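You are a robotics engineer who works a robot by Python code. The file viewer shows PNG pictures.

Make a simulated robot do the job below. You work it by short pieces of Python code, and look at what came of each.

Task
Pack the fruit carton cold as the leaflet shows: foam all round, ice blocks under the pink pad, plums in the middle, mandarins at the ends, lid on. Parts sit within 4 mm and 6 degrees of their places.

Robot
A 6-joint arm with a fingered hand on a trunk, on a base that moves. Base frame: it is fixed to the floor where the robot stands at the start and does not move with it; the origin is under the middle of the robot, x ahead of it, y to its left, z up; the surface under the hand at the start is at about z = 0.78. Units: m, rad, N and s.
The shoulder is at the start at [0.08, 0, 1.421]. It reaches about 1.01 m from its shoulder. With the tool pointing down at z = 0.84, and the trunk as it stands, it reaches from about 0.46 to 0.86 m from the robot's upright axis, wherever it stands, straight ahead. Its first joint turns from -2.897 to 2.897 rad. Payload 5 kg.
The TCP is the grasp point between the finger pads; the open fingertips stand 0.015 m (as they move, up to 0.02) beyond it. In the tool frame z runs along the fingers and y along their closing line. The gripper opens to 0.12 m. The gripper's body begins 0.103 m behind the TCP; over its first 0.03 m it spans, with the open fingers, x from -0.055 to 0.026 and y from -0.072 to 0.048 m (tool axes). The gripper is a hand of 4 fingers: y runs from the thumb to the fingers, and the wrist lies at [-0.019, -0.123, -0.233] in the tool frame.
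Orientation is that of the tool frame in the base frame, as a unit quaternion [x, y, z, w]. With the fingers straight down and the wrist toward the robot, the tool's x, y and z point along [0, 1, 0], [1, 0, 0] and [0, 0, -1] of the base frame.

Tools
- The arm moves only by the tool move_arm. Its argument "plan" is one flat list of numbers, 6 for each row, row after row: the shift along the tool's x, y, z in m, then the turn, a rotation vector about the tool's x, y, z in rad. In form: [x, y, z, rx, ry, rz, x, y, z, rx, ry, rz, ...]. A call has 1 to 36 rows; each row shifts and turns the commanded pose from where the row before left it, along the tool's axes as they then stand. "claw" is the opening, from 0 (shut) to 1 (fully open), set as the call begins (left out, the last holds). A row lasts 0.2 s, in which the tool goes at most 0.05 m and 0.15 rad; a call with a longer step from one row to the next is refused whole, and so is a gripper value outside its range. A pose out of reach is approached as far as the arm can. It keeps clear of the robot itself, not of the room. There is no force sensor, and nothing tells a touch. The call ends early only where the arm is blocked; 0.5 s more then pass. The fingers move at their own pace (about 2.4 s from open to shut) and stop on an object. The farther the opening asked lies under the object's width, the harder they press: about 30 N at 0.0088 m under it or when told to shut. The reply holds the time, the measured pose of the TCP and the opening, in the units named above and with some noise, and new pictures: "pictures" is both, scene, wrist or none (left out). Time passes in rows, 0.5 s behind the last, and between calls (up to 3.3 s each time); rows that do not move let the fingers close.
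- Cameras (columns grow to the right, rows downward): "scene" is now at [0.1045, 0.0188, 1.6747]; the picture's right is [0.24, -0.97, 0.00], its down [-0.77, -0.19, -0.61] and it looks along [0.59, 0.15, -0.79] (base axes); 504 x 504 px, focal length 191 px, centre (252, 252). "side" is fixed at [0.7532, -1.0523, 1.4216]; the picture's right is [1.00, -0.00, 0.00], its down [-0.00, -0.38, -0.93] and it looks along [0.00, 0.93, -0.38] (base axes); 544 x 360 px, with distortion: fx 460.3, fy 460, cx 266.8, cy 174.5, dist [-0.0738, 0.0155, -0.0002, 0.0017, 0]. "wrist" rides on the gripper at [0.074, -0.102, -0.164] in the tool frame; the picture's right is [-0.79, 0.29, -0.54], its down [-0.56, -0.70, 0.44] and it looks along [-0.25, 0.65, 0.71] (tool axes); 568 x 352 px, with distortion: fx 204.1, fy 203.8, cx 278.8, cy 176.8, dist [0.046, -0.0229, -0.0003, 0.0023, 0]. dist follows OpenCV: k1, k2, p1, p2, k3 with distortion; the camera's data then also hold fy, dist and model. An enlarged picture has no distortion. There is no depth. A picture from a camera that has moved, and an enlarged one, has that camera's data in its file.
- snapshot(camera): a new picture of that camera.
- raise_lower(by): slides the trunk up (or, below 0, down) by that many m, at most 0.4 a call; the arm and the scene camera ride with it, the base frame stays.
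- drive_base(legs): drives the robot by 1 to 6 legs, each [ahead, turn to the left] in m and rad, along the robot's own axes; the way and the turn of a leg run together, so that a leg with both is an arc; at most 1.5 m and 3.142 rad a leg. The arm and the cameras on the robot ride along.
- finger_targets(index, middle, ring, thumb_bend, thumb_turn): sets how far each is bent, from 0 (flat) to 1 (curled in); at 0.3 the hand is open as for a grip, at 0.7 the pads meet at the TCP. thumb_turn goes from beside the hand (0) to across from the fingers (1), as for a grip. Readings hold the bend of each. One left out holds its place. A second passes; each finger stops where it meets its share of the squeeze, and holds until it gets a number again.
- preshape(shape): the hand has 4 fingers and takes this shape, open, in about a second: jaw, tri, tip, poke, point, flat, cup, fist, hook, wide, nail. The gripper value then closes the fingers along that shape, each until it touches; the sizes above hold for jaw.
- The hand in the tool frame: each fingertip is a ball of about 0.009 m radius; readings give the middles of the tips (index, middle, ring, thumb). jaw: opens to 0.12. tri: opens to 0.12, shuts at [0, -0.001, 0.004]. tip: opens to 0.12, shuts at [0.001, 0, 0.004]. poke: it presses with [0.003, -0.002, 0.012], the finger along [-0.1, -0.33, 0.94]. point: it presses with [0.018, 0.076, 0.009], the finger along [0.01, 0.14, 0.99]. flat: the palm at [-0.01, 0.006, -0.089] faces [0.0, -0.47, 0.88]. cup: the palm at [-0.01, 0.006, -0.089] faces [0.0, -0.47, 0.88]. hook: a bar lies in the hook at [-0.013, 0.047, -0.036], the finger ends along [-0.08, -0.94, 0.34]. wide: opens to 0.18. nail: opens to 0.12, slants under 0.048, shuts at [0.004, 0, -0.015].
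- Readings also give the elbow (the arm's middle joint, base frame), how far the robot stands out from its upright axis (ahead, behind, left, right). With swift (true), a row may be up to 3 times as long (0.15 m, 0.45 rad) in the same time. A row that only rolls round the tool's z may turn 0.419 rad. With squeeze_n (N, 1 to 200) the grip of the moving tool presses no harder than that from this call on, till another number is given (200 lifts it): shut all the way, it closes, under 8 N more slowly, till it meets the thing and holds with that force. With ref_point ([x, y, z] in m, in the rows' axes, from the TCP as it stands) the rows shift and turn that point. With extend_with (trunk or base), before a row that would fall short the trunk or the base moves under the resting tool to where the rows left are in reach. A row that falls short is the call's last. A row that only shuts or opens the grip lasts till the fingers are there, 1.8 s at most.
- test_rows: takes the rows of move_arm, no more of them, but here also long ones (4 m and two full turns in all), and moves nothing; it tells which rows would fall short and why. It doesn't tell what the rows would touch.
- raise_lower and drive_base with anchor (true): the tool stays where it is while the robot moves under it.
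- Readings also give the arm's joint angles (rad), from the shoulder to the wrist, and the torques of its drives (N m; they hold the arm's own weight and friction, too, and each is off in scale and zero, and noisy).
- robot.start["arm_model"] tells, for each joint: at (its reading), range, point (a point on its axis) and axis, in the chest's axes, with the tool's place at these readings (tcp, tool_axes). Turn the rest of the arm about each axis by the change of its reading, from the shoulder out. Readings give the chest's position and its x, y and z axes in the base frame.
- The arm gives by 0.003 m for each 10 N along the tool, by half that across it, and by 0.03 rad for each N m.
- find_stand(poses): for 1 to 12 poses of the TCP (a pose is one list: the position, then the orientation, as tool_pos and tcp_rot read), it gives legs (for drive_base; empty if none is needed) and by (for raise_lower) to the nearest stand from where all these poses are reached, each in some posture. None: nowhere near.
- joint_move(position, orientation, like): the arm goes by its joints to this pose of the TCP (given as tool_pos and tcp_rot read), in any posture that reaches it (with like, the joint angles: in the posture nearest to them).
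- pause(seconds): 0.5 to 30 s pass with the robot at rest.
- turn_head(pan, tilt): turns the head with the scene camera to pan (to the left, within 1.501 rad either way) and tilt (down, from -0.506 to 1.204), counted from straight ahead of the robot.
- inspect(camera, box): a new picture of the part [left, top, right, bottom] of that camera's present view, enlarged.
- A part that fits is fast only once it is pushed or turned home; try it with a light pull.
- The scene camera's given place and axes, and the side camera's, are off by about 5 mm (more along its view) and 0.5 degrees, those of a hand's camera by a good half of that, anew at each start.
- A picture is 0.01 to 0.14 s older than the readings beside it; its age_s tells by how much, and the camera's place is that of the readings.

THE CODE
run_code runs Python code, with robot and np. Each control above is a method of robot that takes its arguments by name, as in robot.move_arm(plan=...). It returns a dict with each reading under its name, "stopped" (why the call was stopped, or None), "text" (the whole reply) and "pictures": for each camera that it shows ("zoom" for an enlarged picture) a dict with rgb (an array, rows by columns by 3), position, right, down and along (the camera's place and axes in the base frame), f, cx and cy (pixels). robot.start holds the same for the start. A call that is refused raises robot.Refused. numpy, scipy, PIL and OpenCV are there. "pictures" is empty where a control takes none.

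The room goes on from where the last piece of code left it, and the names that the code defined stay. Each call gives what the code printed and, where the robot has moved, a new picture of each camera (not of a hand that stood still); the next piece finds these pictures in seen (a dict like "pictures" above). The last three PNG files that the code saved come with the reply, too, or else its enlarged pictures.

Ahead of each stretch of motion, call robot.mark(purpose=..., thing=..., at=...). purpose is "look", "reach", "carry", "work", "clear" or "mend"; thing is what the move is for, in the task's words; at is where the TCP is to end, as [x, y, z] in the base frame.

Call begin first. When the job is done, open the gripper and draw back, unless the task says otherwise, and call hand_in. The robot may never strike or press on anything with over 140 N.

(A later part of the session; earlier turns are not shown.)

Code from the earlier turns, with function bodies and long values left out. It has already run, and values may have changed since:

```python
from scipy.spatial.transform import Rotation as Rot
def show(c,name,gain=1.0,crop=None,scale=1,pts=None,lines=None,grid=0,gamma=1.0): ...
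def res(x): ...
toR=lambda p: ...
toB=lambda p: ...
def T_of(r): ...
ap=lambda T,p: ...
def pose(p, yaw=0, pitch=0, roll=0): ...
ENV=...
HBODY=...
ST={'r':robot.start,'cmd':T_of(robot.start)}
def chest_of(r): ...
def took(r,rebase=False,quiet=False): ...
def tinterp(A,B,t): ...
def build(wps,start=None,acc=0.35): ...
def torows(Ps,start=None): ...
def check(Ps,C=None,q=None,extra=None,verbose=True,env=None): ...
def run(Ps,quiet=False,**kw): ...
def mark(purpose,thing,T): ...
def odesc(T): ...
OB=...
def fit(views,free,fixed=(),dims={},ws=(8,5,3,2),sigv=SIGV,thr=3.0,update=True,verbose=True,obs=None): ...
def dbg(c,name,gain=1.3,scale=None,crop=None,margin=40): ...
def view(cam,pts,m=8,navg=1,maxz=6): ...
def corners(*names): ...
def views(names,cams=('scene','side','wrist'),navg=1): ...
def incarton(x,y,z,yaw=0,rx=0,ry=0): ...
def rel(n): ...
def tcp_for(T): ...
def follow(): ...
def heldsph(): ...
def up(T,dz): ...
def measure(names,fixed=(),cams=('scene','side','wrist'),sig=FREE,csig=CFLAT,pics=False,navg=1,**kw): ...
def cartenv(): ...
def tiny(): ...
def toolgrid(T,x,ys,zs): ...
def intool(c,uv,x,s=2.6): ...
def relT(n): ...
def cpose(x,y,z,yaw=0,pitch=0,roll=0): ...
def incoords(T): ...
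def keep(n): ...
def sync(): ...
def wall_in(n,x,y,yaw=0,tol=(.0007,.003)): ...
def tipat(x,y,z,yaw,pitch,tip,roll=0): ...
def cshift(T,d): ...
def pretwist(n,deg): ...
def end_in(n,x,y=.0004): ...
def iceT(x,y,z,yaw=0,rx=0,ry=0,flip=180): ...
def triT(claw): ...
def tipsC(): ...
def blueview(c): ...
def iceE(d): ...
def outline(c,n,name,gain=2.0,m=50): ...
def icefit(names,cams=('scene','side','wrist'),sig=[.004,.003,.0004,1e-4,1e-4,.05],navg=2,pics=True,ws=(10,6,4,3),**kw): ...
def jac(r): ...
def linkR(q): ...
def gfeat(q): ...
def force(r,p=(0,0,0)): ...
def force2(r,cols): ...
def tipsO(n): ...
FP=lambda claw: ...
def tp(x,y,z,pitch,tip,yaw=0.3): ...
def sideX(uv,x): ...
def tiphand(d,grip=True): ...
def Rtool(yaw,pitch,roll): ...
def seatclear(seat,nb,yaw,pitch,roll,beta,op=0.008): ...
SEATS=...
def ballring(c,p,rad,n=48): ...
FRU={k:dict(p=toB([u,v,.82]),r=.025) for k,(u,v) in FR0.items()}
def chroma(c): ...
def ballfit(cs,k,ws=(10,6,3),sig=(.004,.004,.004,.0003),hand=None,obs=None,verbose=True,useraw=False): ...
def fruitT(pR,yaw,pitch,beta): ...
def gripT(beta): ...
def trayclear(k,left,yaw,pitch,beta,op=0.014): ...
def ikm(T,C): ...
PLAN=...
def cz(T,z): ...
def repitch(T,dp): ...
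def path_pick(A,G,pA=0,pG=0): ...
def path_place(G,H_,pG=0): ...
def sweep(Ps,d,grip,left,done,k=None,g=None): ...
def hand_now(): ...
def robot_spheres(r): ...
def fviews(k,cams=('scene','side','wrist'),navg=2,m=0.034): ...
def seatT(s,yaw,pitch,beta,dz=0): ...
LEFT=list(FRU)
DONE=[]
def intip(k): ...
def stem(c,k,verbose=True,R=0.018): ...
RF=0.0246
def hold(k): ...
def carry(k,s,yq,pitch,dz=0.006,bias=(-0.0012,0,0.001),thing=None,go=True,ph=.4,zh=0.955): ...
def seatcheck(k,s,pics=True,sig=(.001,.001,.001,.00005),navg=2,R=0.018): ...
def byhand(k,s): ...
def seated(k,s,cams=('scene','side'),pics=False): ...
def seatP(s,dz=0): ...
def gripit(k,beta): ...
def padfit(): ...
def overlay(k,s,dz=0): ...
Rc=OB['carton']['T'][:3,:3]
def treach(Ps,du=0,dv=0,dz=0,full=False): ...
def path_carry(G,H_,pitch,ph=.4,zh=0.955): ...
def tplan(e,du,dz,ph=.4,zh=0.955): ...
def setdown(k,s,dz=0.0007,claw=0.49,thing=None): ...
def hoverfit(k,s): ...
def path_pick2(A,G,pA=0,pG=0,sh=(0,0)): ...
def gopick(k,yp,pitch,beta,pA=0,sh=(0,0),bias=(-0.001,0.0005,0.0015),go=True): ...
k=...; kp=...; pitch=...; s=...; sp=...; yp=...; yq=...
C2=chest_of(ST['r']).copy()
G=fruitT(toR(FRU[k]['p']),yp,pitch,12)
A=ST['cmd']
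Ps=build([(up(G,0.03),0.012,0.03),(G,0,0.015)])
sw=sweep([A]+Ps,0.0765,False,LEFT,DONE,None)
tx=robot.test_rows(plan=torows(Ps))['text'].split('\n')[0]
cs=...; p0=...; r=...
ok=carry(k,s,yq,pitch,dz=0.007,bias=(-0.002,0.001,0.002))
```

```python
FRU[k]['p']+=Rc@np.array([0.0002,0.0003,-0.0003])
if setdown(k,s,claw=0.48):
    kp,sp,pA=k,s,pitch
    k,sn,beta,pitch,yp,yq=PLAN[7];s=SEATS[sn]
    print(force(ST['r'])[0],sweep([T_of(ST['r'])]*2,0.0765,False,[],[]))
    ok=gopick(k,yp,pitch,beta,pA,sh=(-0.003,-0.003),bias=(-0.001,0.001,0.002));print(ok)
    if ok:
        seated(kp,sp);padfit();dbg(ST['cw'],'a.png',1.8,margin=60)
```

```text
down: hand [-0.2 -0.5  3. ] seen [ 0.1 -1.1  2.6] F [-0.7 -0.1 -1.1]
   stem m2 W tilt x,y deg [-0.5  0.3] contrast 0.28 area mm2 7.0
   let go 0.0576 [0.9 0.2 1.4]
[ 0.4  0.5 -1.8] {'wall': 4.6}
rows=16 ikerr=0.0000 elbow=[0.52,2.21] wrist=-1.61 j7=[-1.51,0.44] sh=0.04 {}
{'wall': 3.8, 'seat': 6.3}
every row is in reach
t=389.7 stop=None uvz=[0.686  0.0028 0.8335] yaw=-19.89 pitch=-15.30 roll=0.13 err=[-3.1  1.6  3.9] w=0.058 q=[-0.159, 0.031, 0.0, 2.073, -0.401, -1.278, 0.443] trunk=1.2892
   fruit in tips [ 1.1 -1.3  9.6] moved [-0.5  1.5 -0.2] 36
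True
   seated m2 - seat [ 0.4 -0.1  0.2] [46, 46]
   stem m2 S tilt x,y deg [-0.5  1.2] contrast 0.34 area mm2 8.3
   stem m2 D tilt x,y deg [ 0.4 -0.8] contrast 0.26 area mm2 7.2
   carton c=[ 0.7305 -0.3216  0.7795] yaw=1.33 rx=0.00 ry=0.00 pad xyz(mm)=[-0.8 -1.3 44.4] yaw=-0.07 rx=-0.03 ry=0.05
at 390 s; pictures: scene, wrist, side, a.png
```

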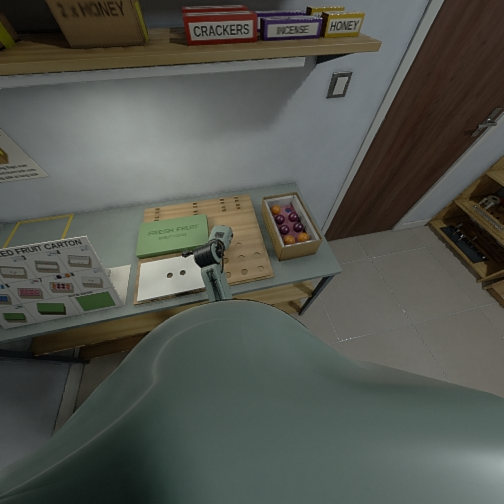

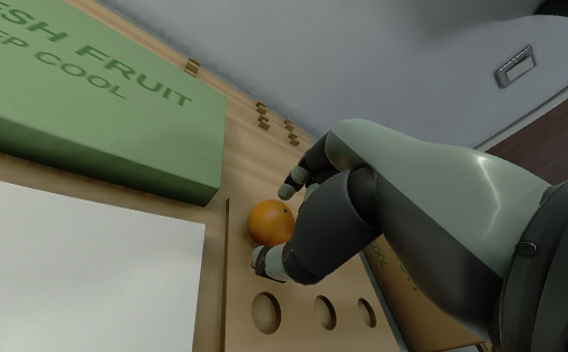

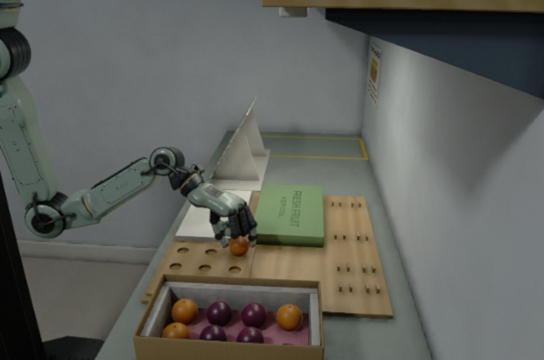

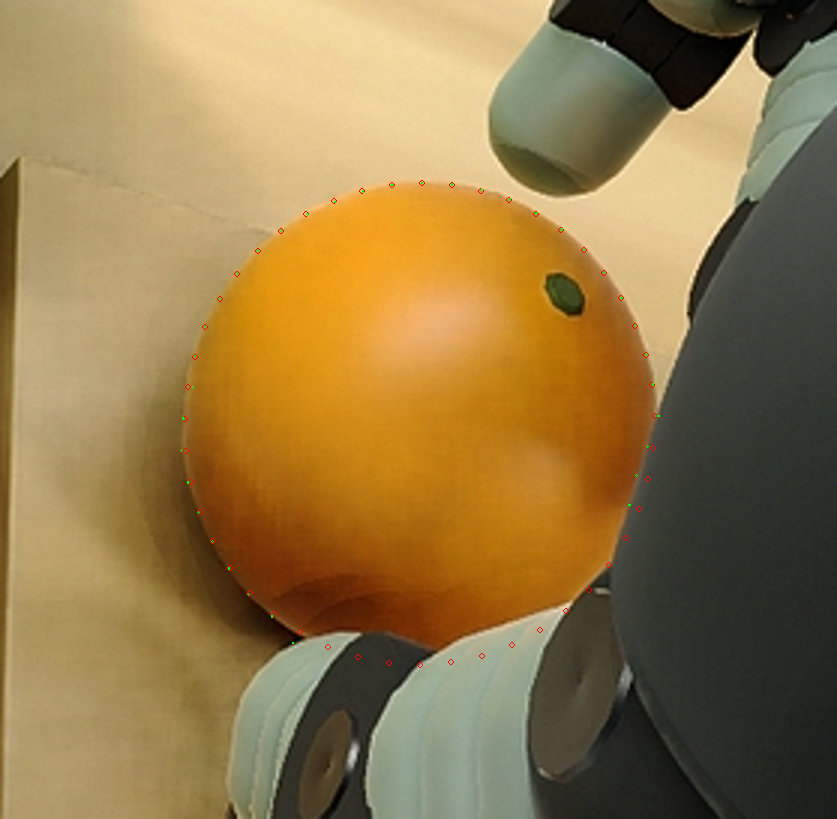

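```python
ok=gripit(k,12);print(ok)
if ok:
    ok=carry(k,s,yq,pitch,dz=0.006,bias=(-0.002,0.001,0.003));print(ok)
    if ok:hoverfit(k,s);print(force(ST['r'])[0])
```

```text
centred [-0.5  1.6  7.3]
t=391.7 stop=None uvz=[0.6851 0.0043 0.8305] yaw=-19.89 pitch=-15.30 roll=0.13 err=[-3.9  2.1  3.5] w=0.0425 q=[-0.162, 0.03, 0.0, 2.07, -0.405, -1.274, 0.447] trunk=1.2892
   held [-0.2  0.6  6.7] [0.0002, 0.0294, 0.0047] [-0.0009, -0.031, 0.0042]
   stem m1 W tilt x,y deg [-0.9  1.9] contrast 0.29 area mm2 5.9
True
rows=17 ikerr=0.0000 elbow=[1.35,2.22] wrist=-1.57 j7=[0.27,0.43] sh=0.05 {}
{'wall': 6.1, 'seat': 13.8}
every row is in reach
t=395.6 stop=None uvz=[ 0.8271 -0.3533  0.8643] yaw=-45.73 pitch=-15.20 roll=-0.09 err=[-2.5 -0.4  3.3] w=0.0425 q=[0.393, 0.574, 0.0, 1.37, -0.349, -1.098, 0.414] trunk=1.2893
True
   stem m1 W tilt x,y deg [-0.5  0.4] contrast 0.32 area mm2 6.2
   tips [-0.6  0.8  9.1] hand [-0.5 -1.4  6.4] seen [ 0.2 -1.7  4.9] 0.0425 [27, 11]
[-1.   0.9  1.8]
at 396 s; pictures: scene, wrist, side, a.png, b.png
```

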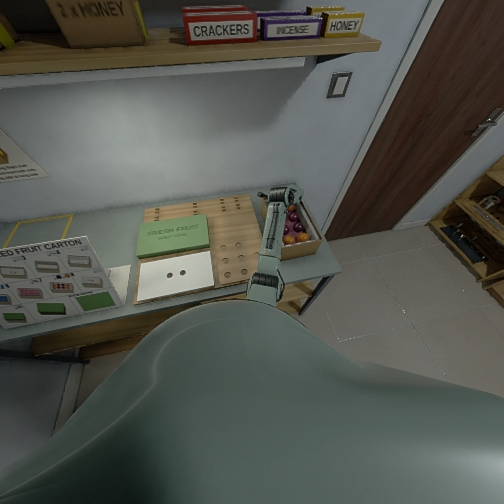

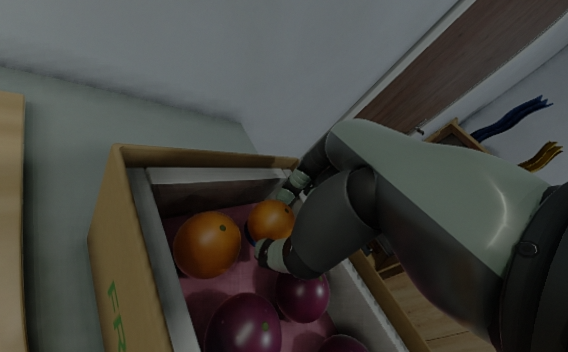

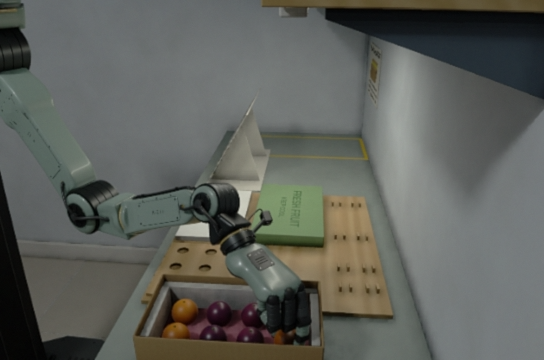

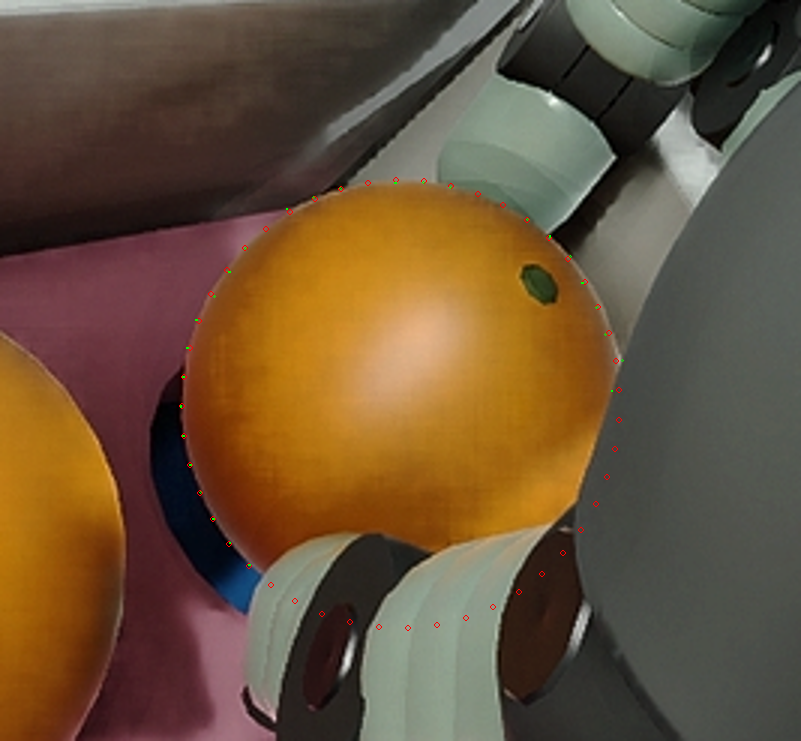

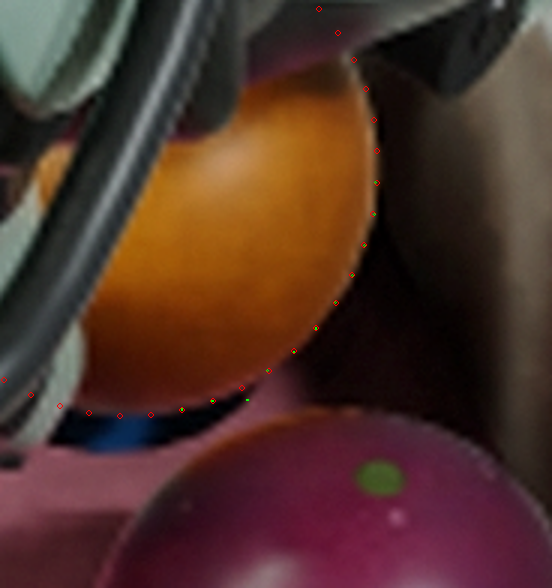

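```python
FRU[k]['p']+=Rc@np.array([0.0003,-0.0004,-0.0003])
print(setdown(k,s,claw=0.48),force(ST['r'])[0],sweep([T_of(ST['r'])]*2,0.0765,False,[],[]))
for n in ('foam1','foam2','lid','carton'):
    print(n,{a:(odesc(b) if a=='T' else (type(b),getattr(b,'shape',None)) if not np.isscalar(b) else b) for a,b in OB[n].items()})
```

```text
down: hand [-0.4  3.5  1.4] seen [-0.3  3.5  1.2] F [-2.1  1.9  1.5]
False [-2.1  1.9  1.5] {'wall': 5.9}
foam1 {'k': 'foam', 'T': 'c=[ 0.7305 -0.3213  0.791 ] yaw=1.33 rx=0.00 ry=0.00', 'd': (<class 'list'>, None)}
foam2 {'k': 'foam', 'T': 'c=[0.595  0.215  0.7988] yaw=90.00 rx=0.00 ry=0.00', 'd': (<class 'list'>, None)}
lid {'k': 'box', 'T': 'c=[0.805  0.217  0.8085] yaw=90.20 rx=0.00 ry=0.00', 'd': (<class 'list'>, None)}
carton {'k': 'carton', 'T': 'c=[ 0.7305 -0.3216  0.7795] yaw=1.33 rx=0.00 ry=0.00', 'd': (<class 'list'>, None)}
at 396 s; pictures: scene, wrist, side, 2580_zoom.png, 2581_zoom.png
```

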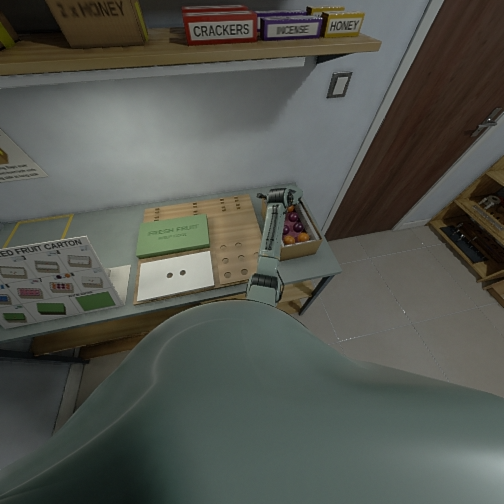

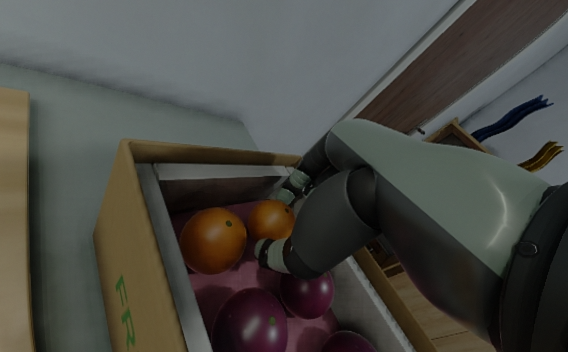

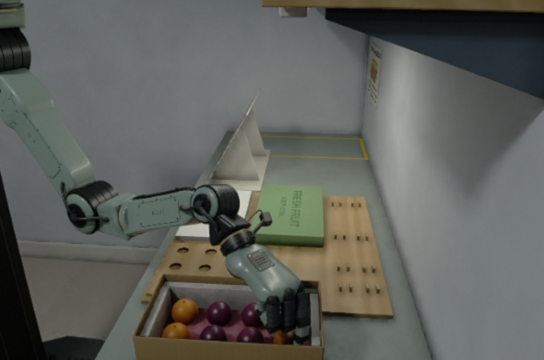

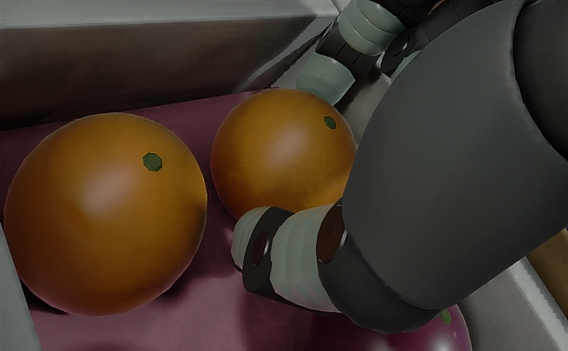

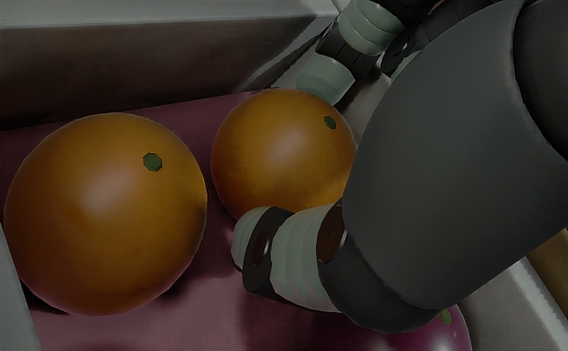

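```python
def relfit(k,s,ref):
    pts=[FRU[j]['p']+.034*np.array([a,b,c_]) for j in [k]+ref for a in(-1,1) for b in(-1,1) for c_ in(-1,1)]
    c=view('wrist',pts,m=2,navg=3);out=[]
    for j in ref:
        p0=FRU[j]['p'].copy();ballfit([c],j,sig=(.003,.003,.0004,.00005),ws=(8,5,3),useraw=True,verbose=False);d=FRU[j]['p']-p0;FRU[j]['p']=p0
        print('  ref',j,(Rc.T@d*1000).round(1),len(c['dbg'][1]));out.append(d)
    ballfit([c],k,sig=(.002,.002,.0007,.00005),ws=(8,5,3),useraw=True,verbose=False)
    e=FRU[k]['p']-seatP(s);print('  ',k,(Rc.T@e*1000).round(1),'corrected',(Rc.T@(e-np.mean(out,0))*1000).round(1));return e-np.mean(out,0)
e=relfit(k,s,['m2','p1'])
cs=fviews(k,('side','scene'),navg=3)
for c,n in zip(cs,'ab'):show(c,n+'.png',1.8,scale=1.5,pts=ballring(c,seatP(s),RF)[0])
```

```text
ref m2 [0.6 1.7 0.2] 48
  ref p1 [ 0.9  2.8 -0. ] 21
   m1 [0.1 3.3 1. ] corrected [-0.7  1.1  0.9]
at 396 s; pictures: a.png, b.png
```

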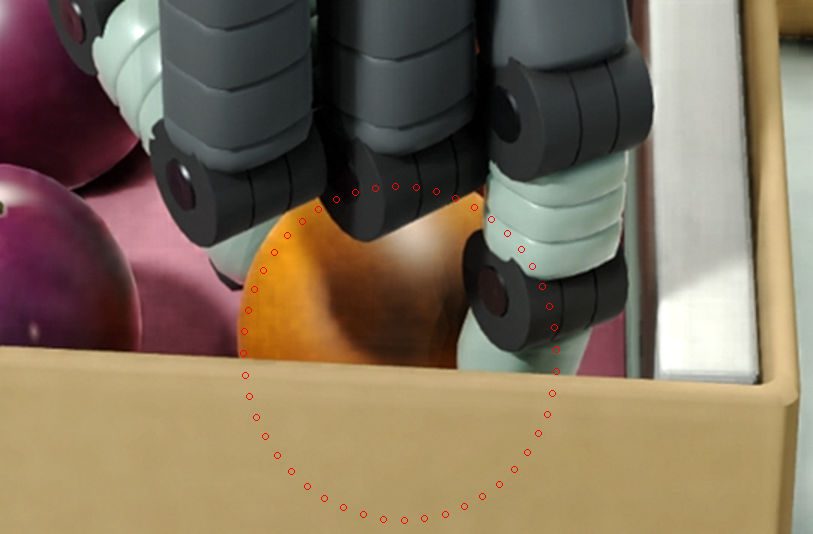

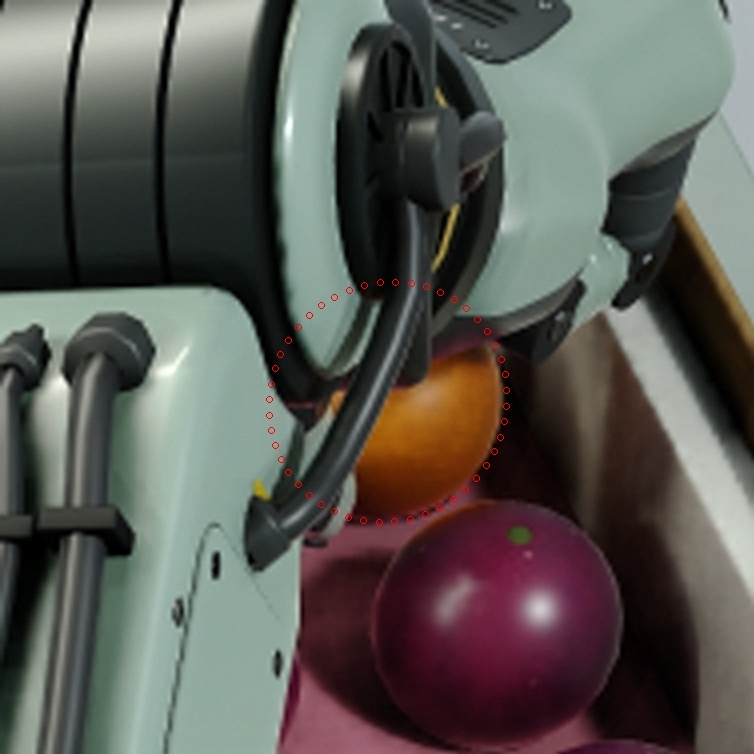

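```python
mark('clear','mandarin',ST['cmd']);r=run([ST['cmd']],claw=0.48)
FRU[k]['p']=seatP(s);LEFT.remove(k);DONE.append(s)
e=relfit(k,s,['m2','p1']);FRU[k]['p']=seatP(s)
print(OB['foam2']['d'],OB['lid']['d'],OB['foam1']['d'])
vs=views(['foam2','lid'],cams=('scene','side'),navg=3)
cs=fit(vs,{'foam2':[.01,.01,.001,1e-5,1e-5,.05],'lid':[.01,.01,.001,1e-5,1e-5,.05]},dims={'lid':[.003,.003,.002]},ws=(14,8,5,3,2))
for c,n in zip(cs,'ab'):dbg(c,n+'.png',1.3)
```

```text
t=397.9 stop=None uvz=[ 0.8262 -0.3478  0.8608] yaw=-45.61 pitch=-15.19 roll=-0.11 err=[-2.9  3.   3.7] w=0.0575 q=[0.387, 0.569, 0.0, 1.368, -0.353, -1.093, 0.419] trunk=1.2892
  ref m2 [0.6 1.7 0.3] 48
  ref p1 [ 0.9  2.8 -0. ] 21
   m1 [ 1.9  1.2 -0.3] corrected [ 1.2 -1.1 -0.4]
[0.3017, 0.1718, 0.015] [0.322, 0.192, 0.034, 0.003] [0.3017, 0.1718, 0.015]
Traceback (most recent call last):
  File "code174", line 6, in <module>
    cs=fit(vs,{'foam2':[.01,.01,.001,1e-5,1e-5,.05],'lid':[.01,.01,.001,1e-5,1e-5,.05]},dims={'lid':[.003,.003,.002]},ws=(14,8,5,3,2))
  File "code31", line 85, in fit
    o,cs=un(z);G=geo(o,cs);M=[]
         ~~^^^
  File "code31", line 79, in un
    for n in dn:m=len(dims[n]);o[n]['d']=list(np.array(obs[n]['d'])+x[i:i+m]);i+=m
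                                              ~~~~~~~~~~~~~~~~~~~~~^~~~~~~~~
ValueError: operands could not be broadcast together with shapes (4,) (3,)
at 398 s; pictures: scene, wrist, side, 2635_zoom.png, 2636_zoom.png, 2637_zoom.png
```

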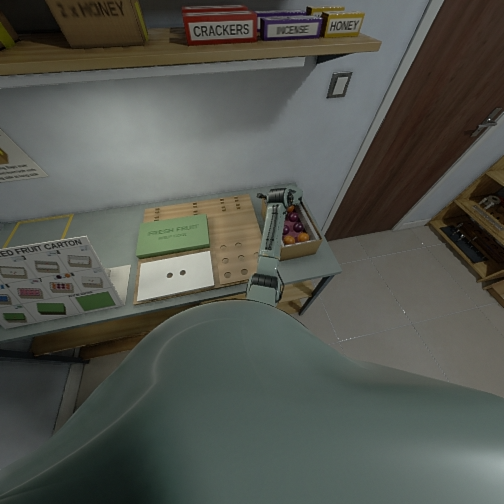

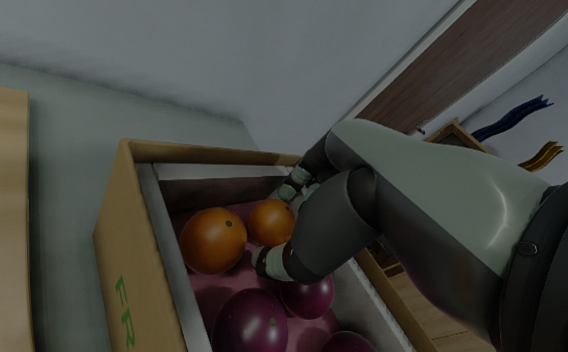

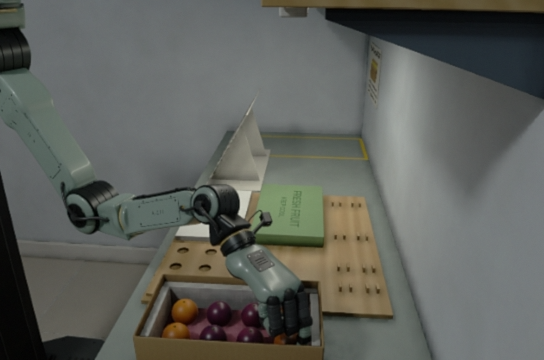

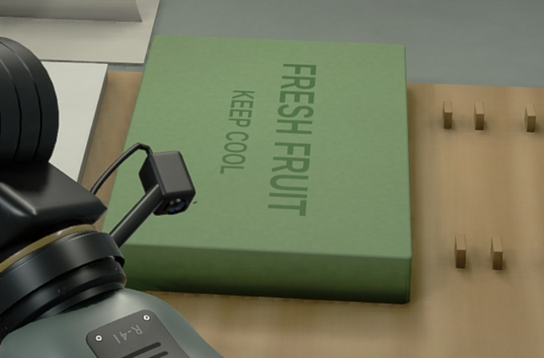

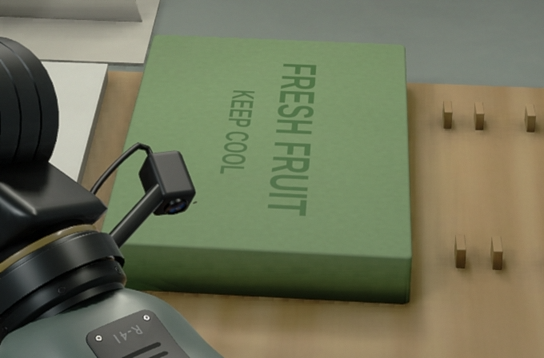

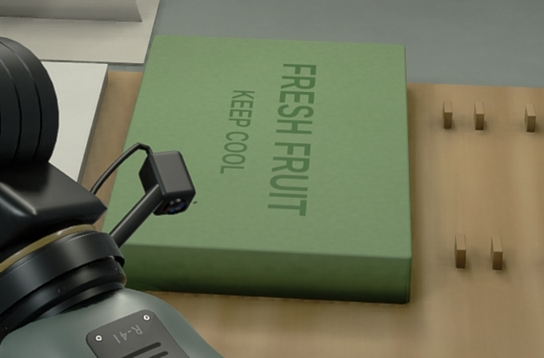

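```python
cs=fit(vs,{'foam2':[.01,.01,.001,1e-5,1e-5,.05],'lid':[.01,.01,.001,1e-5,1e-5,.05]},dims={'lid':[.003,.003,.002,1e-5],'foam2':[.002,.002,.0003]},ws=(14,8,5,3,2))
for c,n in zip(cs,'ab'):dbg(c,n+'.png',1.3)
```

```text
views: [('S', 166, 184, 0.13), ('D', 72, 73, 0.24)]
   foam2 c=[0.5924 0.2129 0.7993] yaw=90.80 rx=0.00 ry=0.00 sd [0.2 0.9 0.5] [0.   0.   0.06] [0.3015 0.1718 0.0147]
   lid c=[0.8055 0.2229 0.8076] yaw=89.74 rx=0.00 ry=-0.00 sd [0.2 1.  0.5] [0.   0.   0.07] [0.3179 0.1914 0.0373 0.003 ]
at 398 s; pictures: a.png, b.png
```

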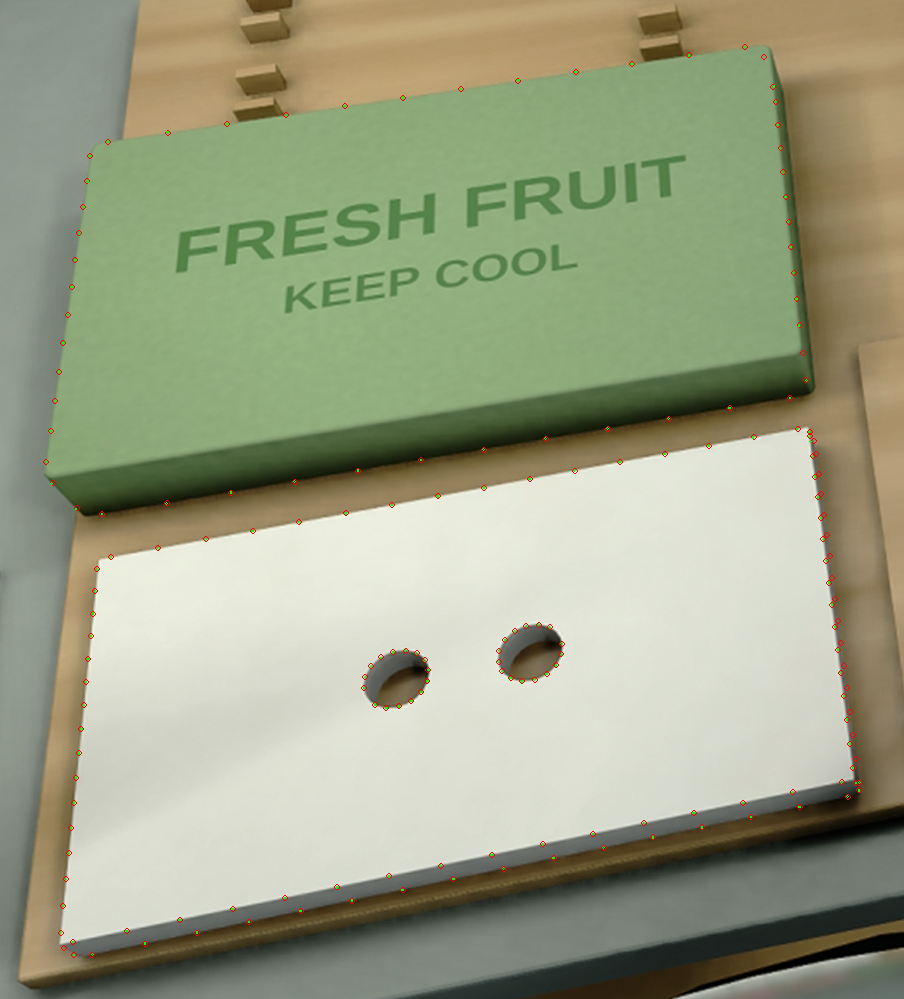

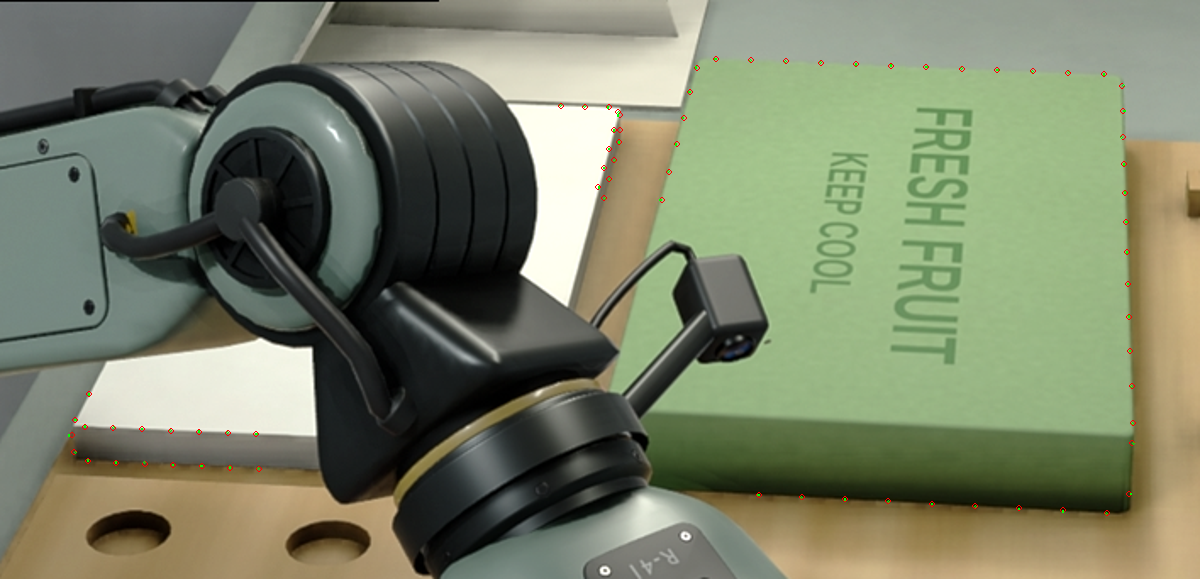

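```python
OB['foam2']['d']=[0.3017,0.1718,0.0148];OB['lid']['d']=[0.3215,0.1915,0.034,0.003]
OB['lid']['T'][2,3]=0.7915+0.017
for j in robot.start['arm_model']['joints'] if isinstance(robot.start['arm_model'],dict) and 'joints' in robot.start['arm_model'] else [robot.start['arm_model']]:print(j)
G=pose([0.5924,0.2129,0.8066],90.8);A=ST['cmd']
d=Rc@np.array([-0.003,0.003,0]);A1=up(A,0.03);A1[:3,3]+=d;A2=cz(A,0.94);A2[:3,3]+=3*d
Ps=build([(A1,0.01,0.025),(A2,0.035,0.046),(cz(G,0.93),0.05,0.046),(up(G,0.045),0,0.04)])
check(Ps);print(sweep(Ps,0.0765,False,[],DONE),robot.test_rows(plan=torows(Ps))['text'].split('\n')[0])
H_=cpose(0,0,0.1127,0,0)
Pc=build([(up(G,0.05),0.02,0.03),(cz(G,0.94),0.04,0.046),(cz(H_,0.94),0.02,0.046),(H_,0,0.02)],start=G)
for dz in(0,0.06,0.13):print(dz,treach([up(G,.05),G]+Pc,0,0,dz))
check([G]+Pc)
print(HBODY.round(3)); print({k_:v for k_,v in ENV.items()})
```

```text
{'at': [-0.08936, 0.51557, 0.0, 1.79926, -0.05393, -1.67098, 0.06597], 'range': [[-2.86234, 2.86234], [-1.15192, 2.16421], [0.0, 0.0], [0.03491, 2.56563], [-2.86234, 2.86234], [-2.00713, 2.00713], [-3.00197, 3.00197]], 'point': [[0.0799, 0.0, 0.1051], [0.0799, 0.0, 0.0001], [0.1399, 0.0053, -0.1062], [0.3134, 0.0209, -0.335], [0.4192, 0.0304, -0.2898], [0.5885, 0.0455, -0.1333], [0.6306, 0.0455, -0.1892]], 'axis': [[0.0001, 0.0, -1.0], [0.0892, -0.996, 0.0], [0.0, 0.0, 0.0], [0.0892, -0.996, 0.0], [0.7327, 0.0656, 0.6774], [0.0527, -0.9978, 0.0396], [0.6018, 0.0001, -0.7986]], 'slides': [False, False, False, False, False, False, False], 'tcp': [0.7114, 0.065, -0.3662], 'tool_axes': [[0.0, 1.0, 0.0001], [1.0, 0.0, 0.0], [0.0, 0.0001, -1.0]]}
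rows=23 ikerr=0.0261 elbow=[1.37,2.09] wrist=-2.01 j7=[-1.04,0.41] sh=0.35 {'cw1': 0.07, 'cw2': 0.06}
{'wall': 4.9, 'seat': 6.6} would fall short: row 18, 19 (row 18: joint 5 at its end (1 is at the shoulder); short by 0.011 m and 0.052 rad; another posture of the arm reaches the last pose; with extend_with the robot looks for a place from which the rows are in reach)
0 row 6, 7, 8, 9, 10, 11, 12, 13 (row 6: joint 5 at its end (1 is at the should
0.06 ok
0.13 ok
rows=20 ikerr=0.0450 elbow=[1.54,2.02] wrist=-2.01 j7=[-1.12,-0.52] sh=0.30 {'parts': 0.036}
[[-0.019 -0.123 -0.233  0.045]
 [-0.019 -0.107 -0.211  0.045]
 [-0.019 -0.091 -0.19   0.045]
 [-0.019 -0.075 -0.168  0.045]
 [-0.025 -0.05  -0.135  0.024]
 [-0.026 -0.031 -0.126  0.024]
 [-0.028 -0.012 -0.116  0.024]
 [-0.029  0.006 -0.107  0.024]
 [-0.03   0.025 -0.098  0.024]
 [ 0.    -0.05  -0.135  0.024]
 [ 0.    -0.031 -0.126  0.024]
 [ 0.    -0.012 -0.116  0.024]
 [ 0.     0.006 -0.107  0.024]
 [ 0.     0.025 -0.098  0.024]
 [ 0.08  -0.11  -0.175  0.028]]
{'leaflet': ([0.5825, 0.631, 0.912], [0.004, 0.212, 0.152], array([[ 0.8689,  0.    ,  0.4951],
       [ 0.    ,  1.    ,  0.    ],
       [-0.4951,  0.    ,  0.8689]])), 'brace': ([0.64, 0.63, 0.86], [0.04, 0.15, 0.09], array([[1., 0., 0.],
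       [0., 1., 0.],
       [0., 0., 1.]])), 'shelf': ([0.95, 0.2, 1.6], [0.152, 0.9, 0.22], array([[1., 0., 0.],
       [0., 1., 0.],
       [0., 0., 1.]])), 'wall': ([1.193, 0, 1], [0.1, 3, 2], array([[1., 0., 0.],
       [0., 1., 0.],
       [0., 0., 1.]])), 'lwall': ([0, 1.19, 1], [3, 0.1, 2], array([[1., 0., 0.],
       [0., 1., 0.],
       [0., 0., 1.]])), 'table': ([0.781, 0.295, 0.76], [0.312, 0.795, 0.02], array([[1., 0., 0.],
       [0., 1., 0.],
       [0., 0., 1.]])), 'parts': ([0.77, 0.1, 0.82], [0.27, 0.293, 0.025], array([[1., 0., 0.],
       [0., 1., 0.],
       [0., 0., 1.]])), 'cw0': (array([ 0.5766, -0.3252,  0.8365]), [0.002, 0.09075, 0.057], array([[ 0.9997, -0.0232,  0.    ],
       [ 0.0232,  0.9997, -0.    ],
       [-0.    ,  0.    ,  1.    ]])), 'cw1': (array([ 0.8845, -0.318 ,  0.8365]), [0.002, 0.09075, 0.057], array([[ 0.9997, -0.0232,  0.    ],
       [ 0.0232,  0.9997, -0.    ],
       [-0.    ,  0.    ,  1.    ]])), 'cw2': (array([ 0.7326, -0.4103,  0.8365]), [0.156, 0.002, 0.057], array([[ 0.9997, -0.0232,  0.    ],
       [ 0.0232,  0.9997, -0.    ],
       [-0.    ,  0.    ,  1.    ]])), 'cw3': (array([ 0.7285, -0.2329,  0.8365]), [0.156, 0.002, 0.057], array([[ 0.9997, -0.0232,  0.    ],
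       [ 0.0232,  0.9997, -0.    ],
       [-0.    ,  0.    ,  1.    ]]))}
at 398 s; pictures: scene, wrist, side
```

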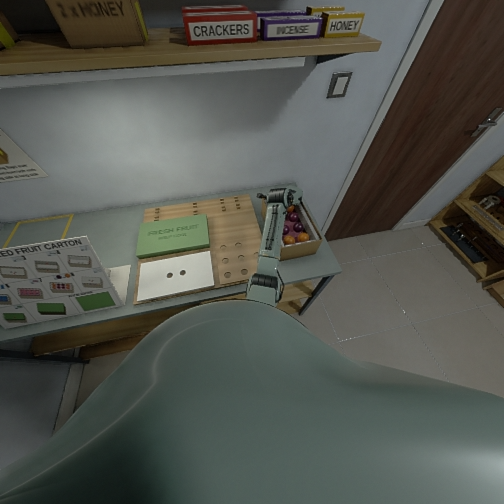

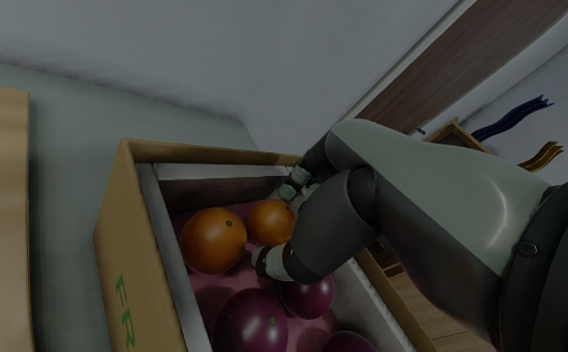

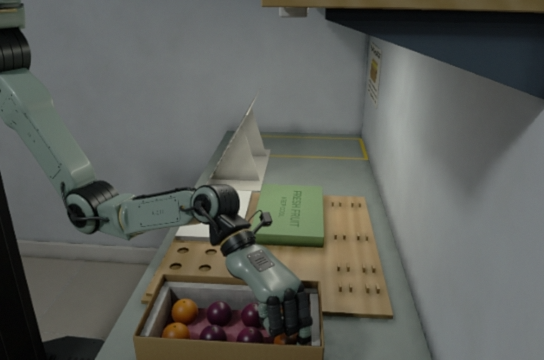

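```python
Am=T_of(ST['r']);Am[:3,3]-=Rc@np.array([0.0007,0.0022,0]);print(sweep([Am,up(Am,0.11)],0.0765,False,[],DONE))
mark('clear','mandarin',up(ST['cmd'],0.11))
r=robot.raise_lower(by=0.11);ST['cmd']=up(ST['cmd'],0.11);took(r)
G=pose([0.5924,0.2129,0.8066],90.8);A=ST['cmd']
Ps=build([(cz(tinterp(A,G,.25),0.96),0.05,0.046),(cz(G,0.90),0.04,0.046),(up(G,0.025),0,0.03)])
check(Ps);tx=robot.test_rows(plan=torows(Ps))['text'].split('\n')[0];sw=sweep(Ps,0.0765,False,[],DONE);print(sw,tx)
if 'every row' in tx and min(list(sw.values())+[99])>10:
    mark('reach','top foam',G);r=run(Ps,claw=0.28);print(r['fingertips'])
    seated('m1',SEATS['M+-']);padfit()
    F0=OB['foam2']['T'].copy()
    vs=views(['foam2'],cams=('scene','side','wrist'),navg=2)
    cs=fit(vs,{'foam2':[.003,.003,.0005,1e-5,1e-5,.02]},ws=(6,4,2.5,2));print(tipsO('foam2'))
    dbg(cs[2],'a.png',1.3)
```

```text
{'wall': 5.1, 'seat': 1.5}
t=399.8 stop=None uvz=[ 0.8273 -0.3502  0.9687] yaw=-45.61 pitch=-15.19 roll=-0.11 err=[-1.7  0.6  1.6] w=0.0576 q=[0.387, 0.569, 0.0, 1.372, -0.351, -1.094, 0.417] trunk=1.3984
rows=22 ikerr=0.0000 elbow=[1.38,1.92] wrist=-1.80 j7=[-1.26,0.38] sh=0.20 {'parts': 0.061}
{} every row is in reach
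t=404.7 stop=None uvz=[0.5875 0.215  0.8324] yaw=90.90 pitch=-0.02 roll=-0.46 err=[-4.9  2.1  0.8] w=0.0333 q=[-0.225, 0.232, 0.0, 1.614, 0.634, -1.67, -1.253] trunk=1.3985
[[0.0014, 0.026, 0.0055], [-0.0109, -0.0044, -0.0553], [-0.0329, -0.0079, -0.0649], [0.0002, -0.0268, 0.0031]]
   seated m1 - seat [ 0.3 -0.2  0.1] [46, 26]
   stem m1 S tilt x,y deg [ 1.4 -3.9] contrast 0.33 area mm2 6.9
   stem m1 D tilt x,y deg [ 2.4 -6.4] contrast 0.28 area mm2 9.8
   carton c=[ 0.7305 -0.3217  0.7796] yaw=1.32 rx=0.00 ry=0.00 pad xyz(mm)=[ 1.7 -1.3 44.3] yaw=-0.10 rx=-0.03 ry=0.05
  views: [('S', 58, 59, 0.09), ('D', 120, 120, 0.1), ('W', 47, 67, 0.06)]
   foam2 c=[0.5925 0.2136 0.7991] yaw=90.81 rx=0.00 ry=0.00 sd [0.1 0.4 0.2] [0.   0.   0.04] 
[[27.4, 6.4, 27.8], [-3.0, -5.5, 88.7], [-6.4, -27.4, 98.4], [-25.4, 5.1, 30.2]]
at 405 s; pictures: scene, wrist, side, a.png
```

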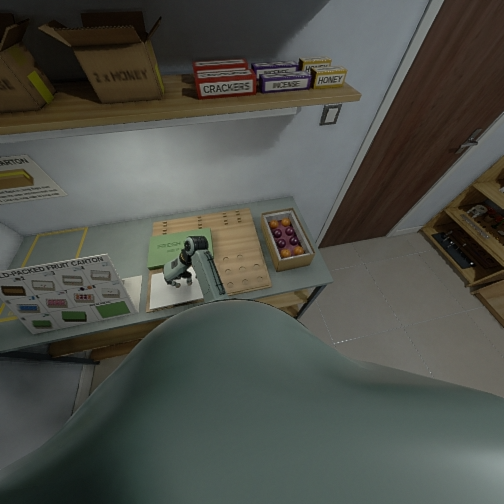

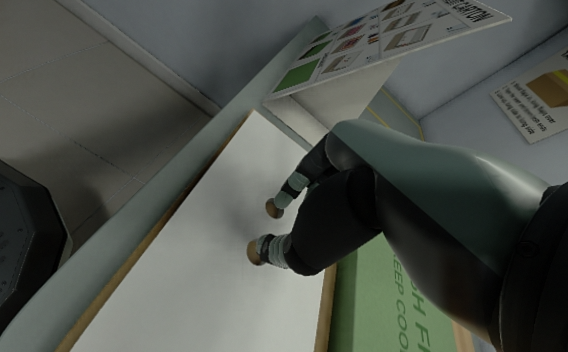

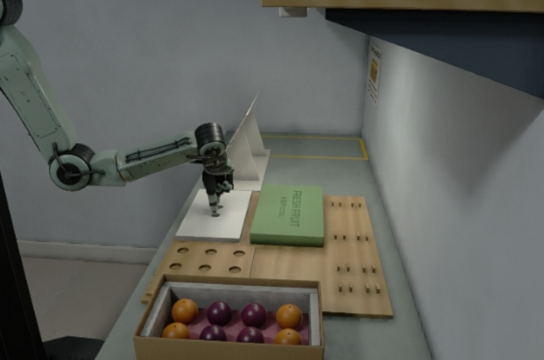

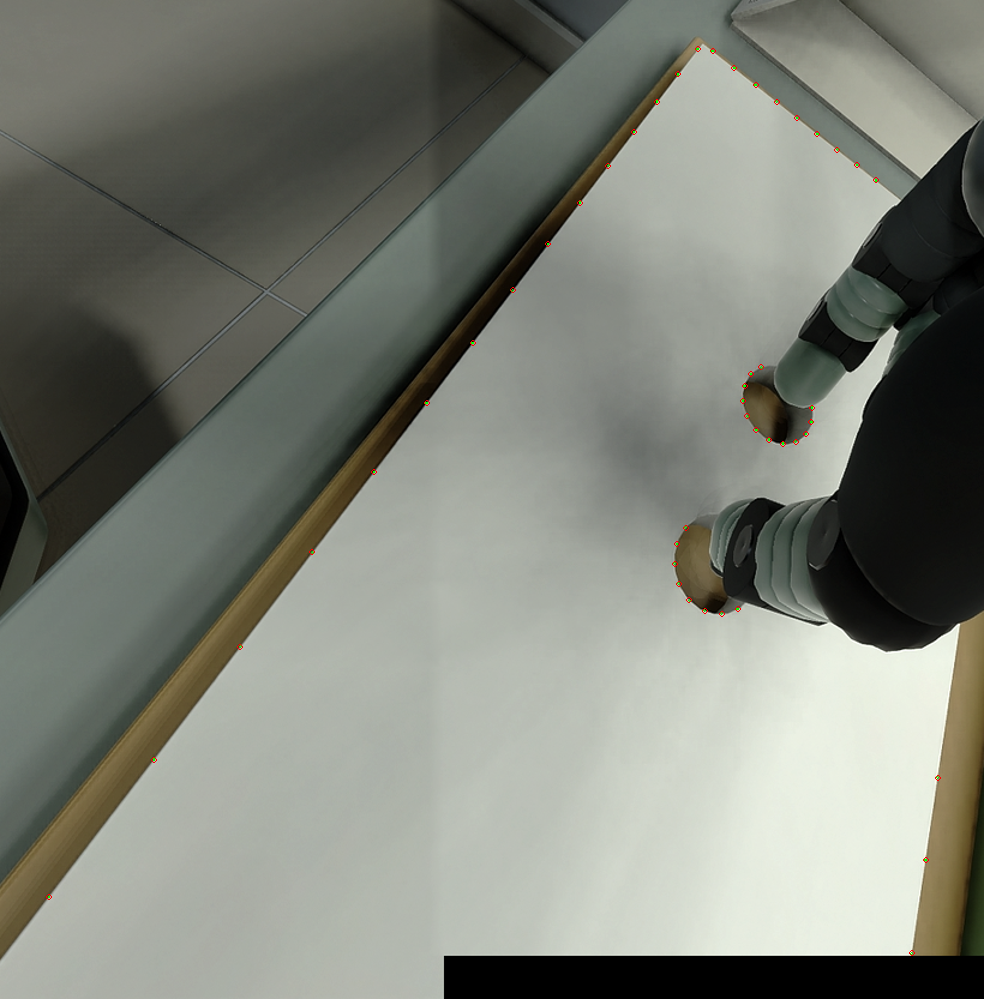

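```python
Ci=np.linalg.inv(OB['carton']['T'])
for kk,sn_ in [(e[0],e[1]) for e in PLAN]:
    cs=fviews(kk,('scene','side'),navg=2);ballfit(cs,kk,sig=(.002,.002,.002,.0002),ws=(5,3,2),verbose=False,useraw=True)
    p=ap(Ci,FRU[kk]['p'])*1000;print(kk,sn_,(p-np.r_[np.array(SEATS[sn_])*1000,0]).round(1),[len(c['dbg'][1]) for c in cs])
def wristrel(n,sig=(.003,.003,.002,.003,.003,.02),navg=2,ws=(6,4,2.5,2),pic=None):
    ob={a:dict(b) for a,b in OB.items()};vs=views([n],cams=('wrist',),navg=navg)
    cs=fit(vs,{n:list(sig)},ws=ws,obs=ob,sigv={'W':(1e-5,1e-5)},verbose=False)
    if pic:dbg(cs[0],pic,1.3)
    return np.linalg.inv(T_of(ST['r']))@ob[n]['T']
M=wristrel('foam2');print([(ap(np.linalg.inv(M),f)*1000).round(1) for f in np.array(ST['r']['fingertips'])[[0,3]]])
c=view('scene',corners('carton'),navg=3);show(c,'a.png',1.3,scale=1.2)
```

```text
p2 P++ [-0.4 -1.4 67.7] [47, 40]
p1 P+- [-0.7 -1.7 68.9] [46, 26]
p4 P-+ [-0.1 -1.2 67.7] [47, 37]
p3 P-- [-0.7 -1.6 69. ] [47, 26]
m4 M-- [-0.6 -1.2 68.4] [38, 26]
m3 M-+ [-0.5 -1.1 68.2] [37, 40]
m2 M++ [-0.4 -1.3 68.1] [47, 40]
m1 M+- [-0.5 -1.4 67.9] [46, 26]
[array([26.7,  6.2, 27.1]), array([-26.1,   5. ,  29.5])]
at 405 s; pictures: a.png
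```

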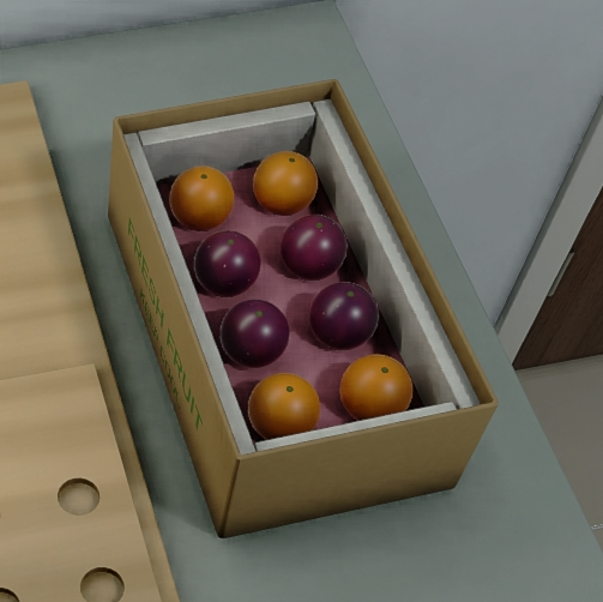

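```python
OB['pad']['T']=incarton(-0.0007,-0.0014,0.0444,0.0)
try:keep('pad')
except Exception as e:print(e)
for n in('L1','L2','E1','E2'):print(n,'before',rel(n))
vs=views(['carton'],cams=('scene','side'),navg=3);B=np.array([np.r_[g['p'],g['r']+.001] for g in FRU.values()])
for c in vs:c['S']=np.r_[c['S'],B]
ob={a:dict(b) for a,b in OB.items()}
cs=fit(vs,{**{n:[.002,.002,.0005,.02,.02,.02] for n in('L1','L2','E1','E2')},'carton':[.001,.001,.0002,1e-5,1e-5,.005]},ws=(4,3,2),obs=ob,sigv={'S':(.0004,.0006),'D':(.0003,.0003)})
for n in('L1','L2','E1','E2'):
    M_=np.linalg.inv(ob['carton']['T'])@ob[n]['T'];print(n,(M_[:3,3]*1000).round(1),np.degrees(Rot.from_matrix(M_[:3,:3]).as_rotvec()).round(1),ob[n]['d'])
dbg(cs[0],'a.png',1.3);dbg(cs[1],'b.png',1.3)
```

```text
L1 before xyz(mm)=[ 0.3 79.6 58.3] yaw=0.13 rx=-0.60 ry=0.07
L2 before xyz(mm)=[ -1.8 -78.9  59.7] yaw=0.12 rx=-0.42 ry=0.10
E1 before xyz(mm)=[-145.     0.8   58.1] yaw=0.10 rx=0.18 ry=0.54
E2 before xyz(mm)=[144.    1.   58.7] yaw=0.12 rx=-0.28 ry=-0.47
  views: [('S', 176, 188, 0.13), ('D', 131, 174, 0.1)]
   L1 c=[ 0.7289 -0.2426  0.8381] yaw=1.42 rx=-0.31 ry=0.07 sd [0.4 0.7 0.2] [1.07 0.13 0.13] 
   L2 c=[ 0.7306 -0.4005  0.8392] yaw=1.45 rx=-0.46 ry=0.11 sd [0.7 0.7 0.2] [1.08 0.12 0.11] 
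   E1 c=[ 0.5861 -0.3246  0.8379] yaw=1.40 rx=0.10 ry=0.33 sd [0.5 0.5 0.3] [0.3  0.63 0.16] 
   E2 c=[ 0.8746 -0.3174  0.8382] yaw=1.43 rx=-0.18 ry=-0.58 sd [0.7 0.5 0.3] [0.42 1.05 0.21] 
   carton c=[ 0.7307 -0.3218  0.7795] yaw=1.32 rx=0.00 ry=0.00 sd [0.3 0.3 0.2] [0.   0.   0.05] 
L1 [-0.  79.2 58.6] [-0.3  0.1  0.1] [0.302, 0.015, 0.0787, 0.0013]
L2 [ -1.9 -78.8  59.6] [-0.5  0.1  0.1] [0.302, 0.015, 0.0787, 0.0013]
E1 [-144.6    0.5   58.4] [0.1 0.3 0.1] [0.015, 0.1402, 0.0787, 0.0013]
E2 [143.9   1.   58.7] [-0.2 -0.6  0.1] [0.015, 0.1402, 0.0787, 0.0013]
at 405 s; pictures: a.png, b.png
```

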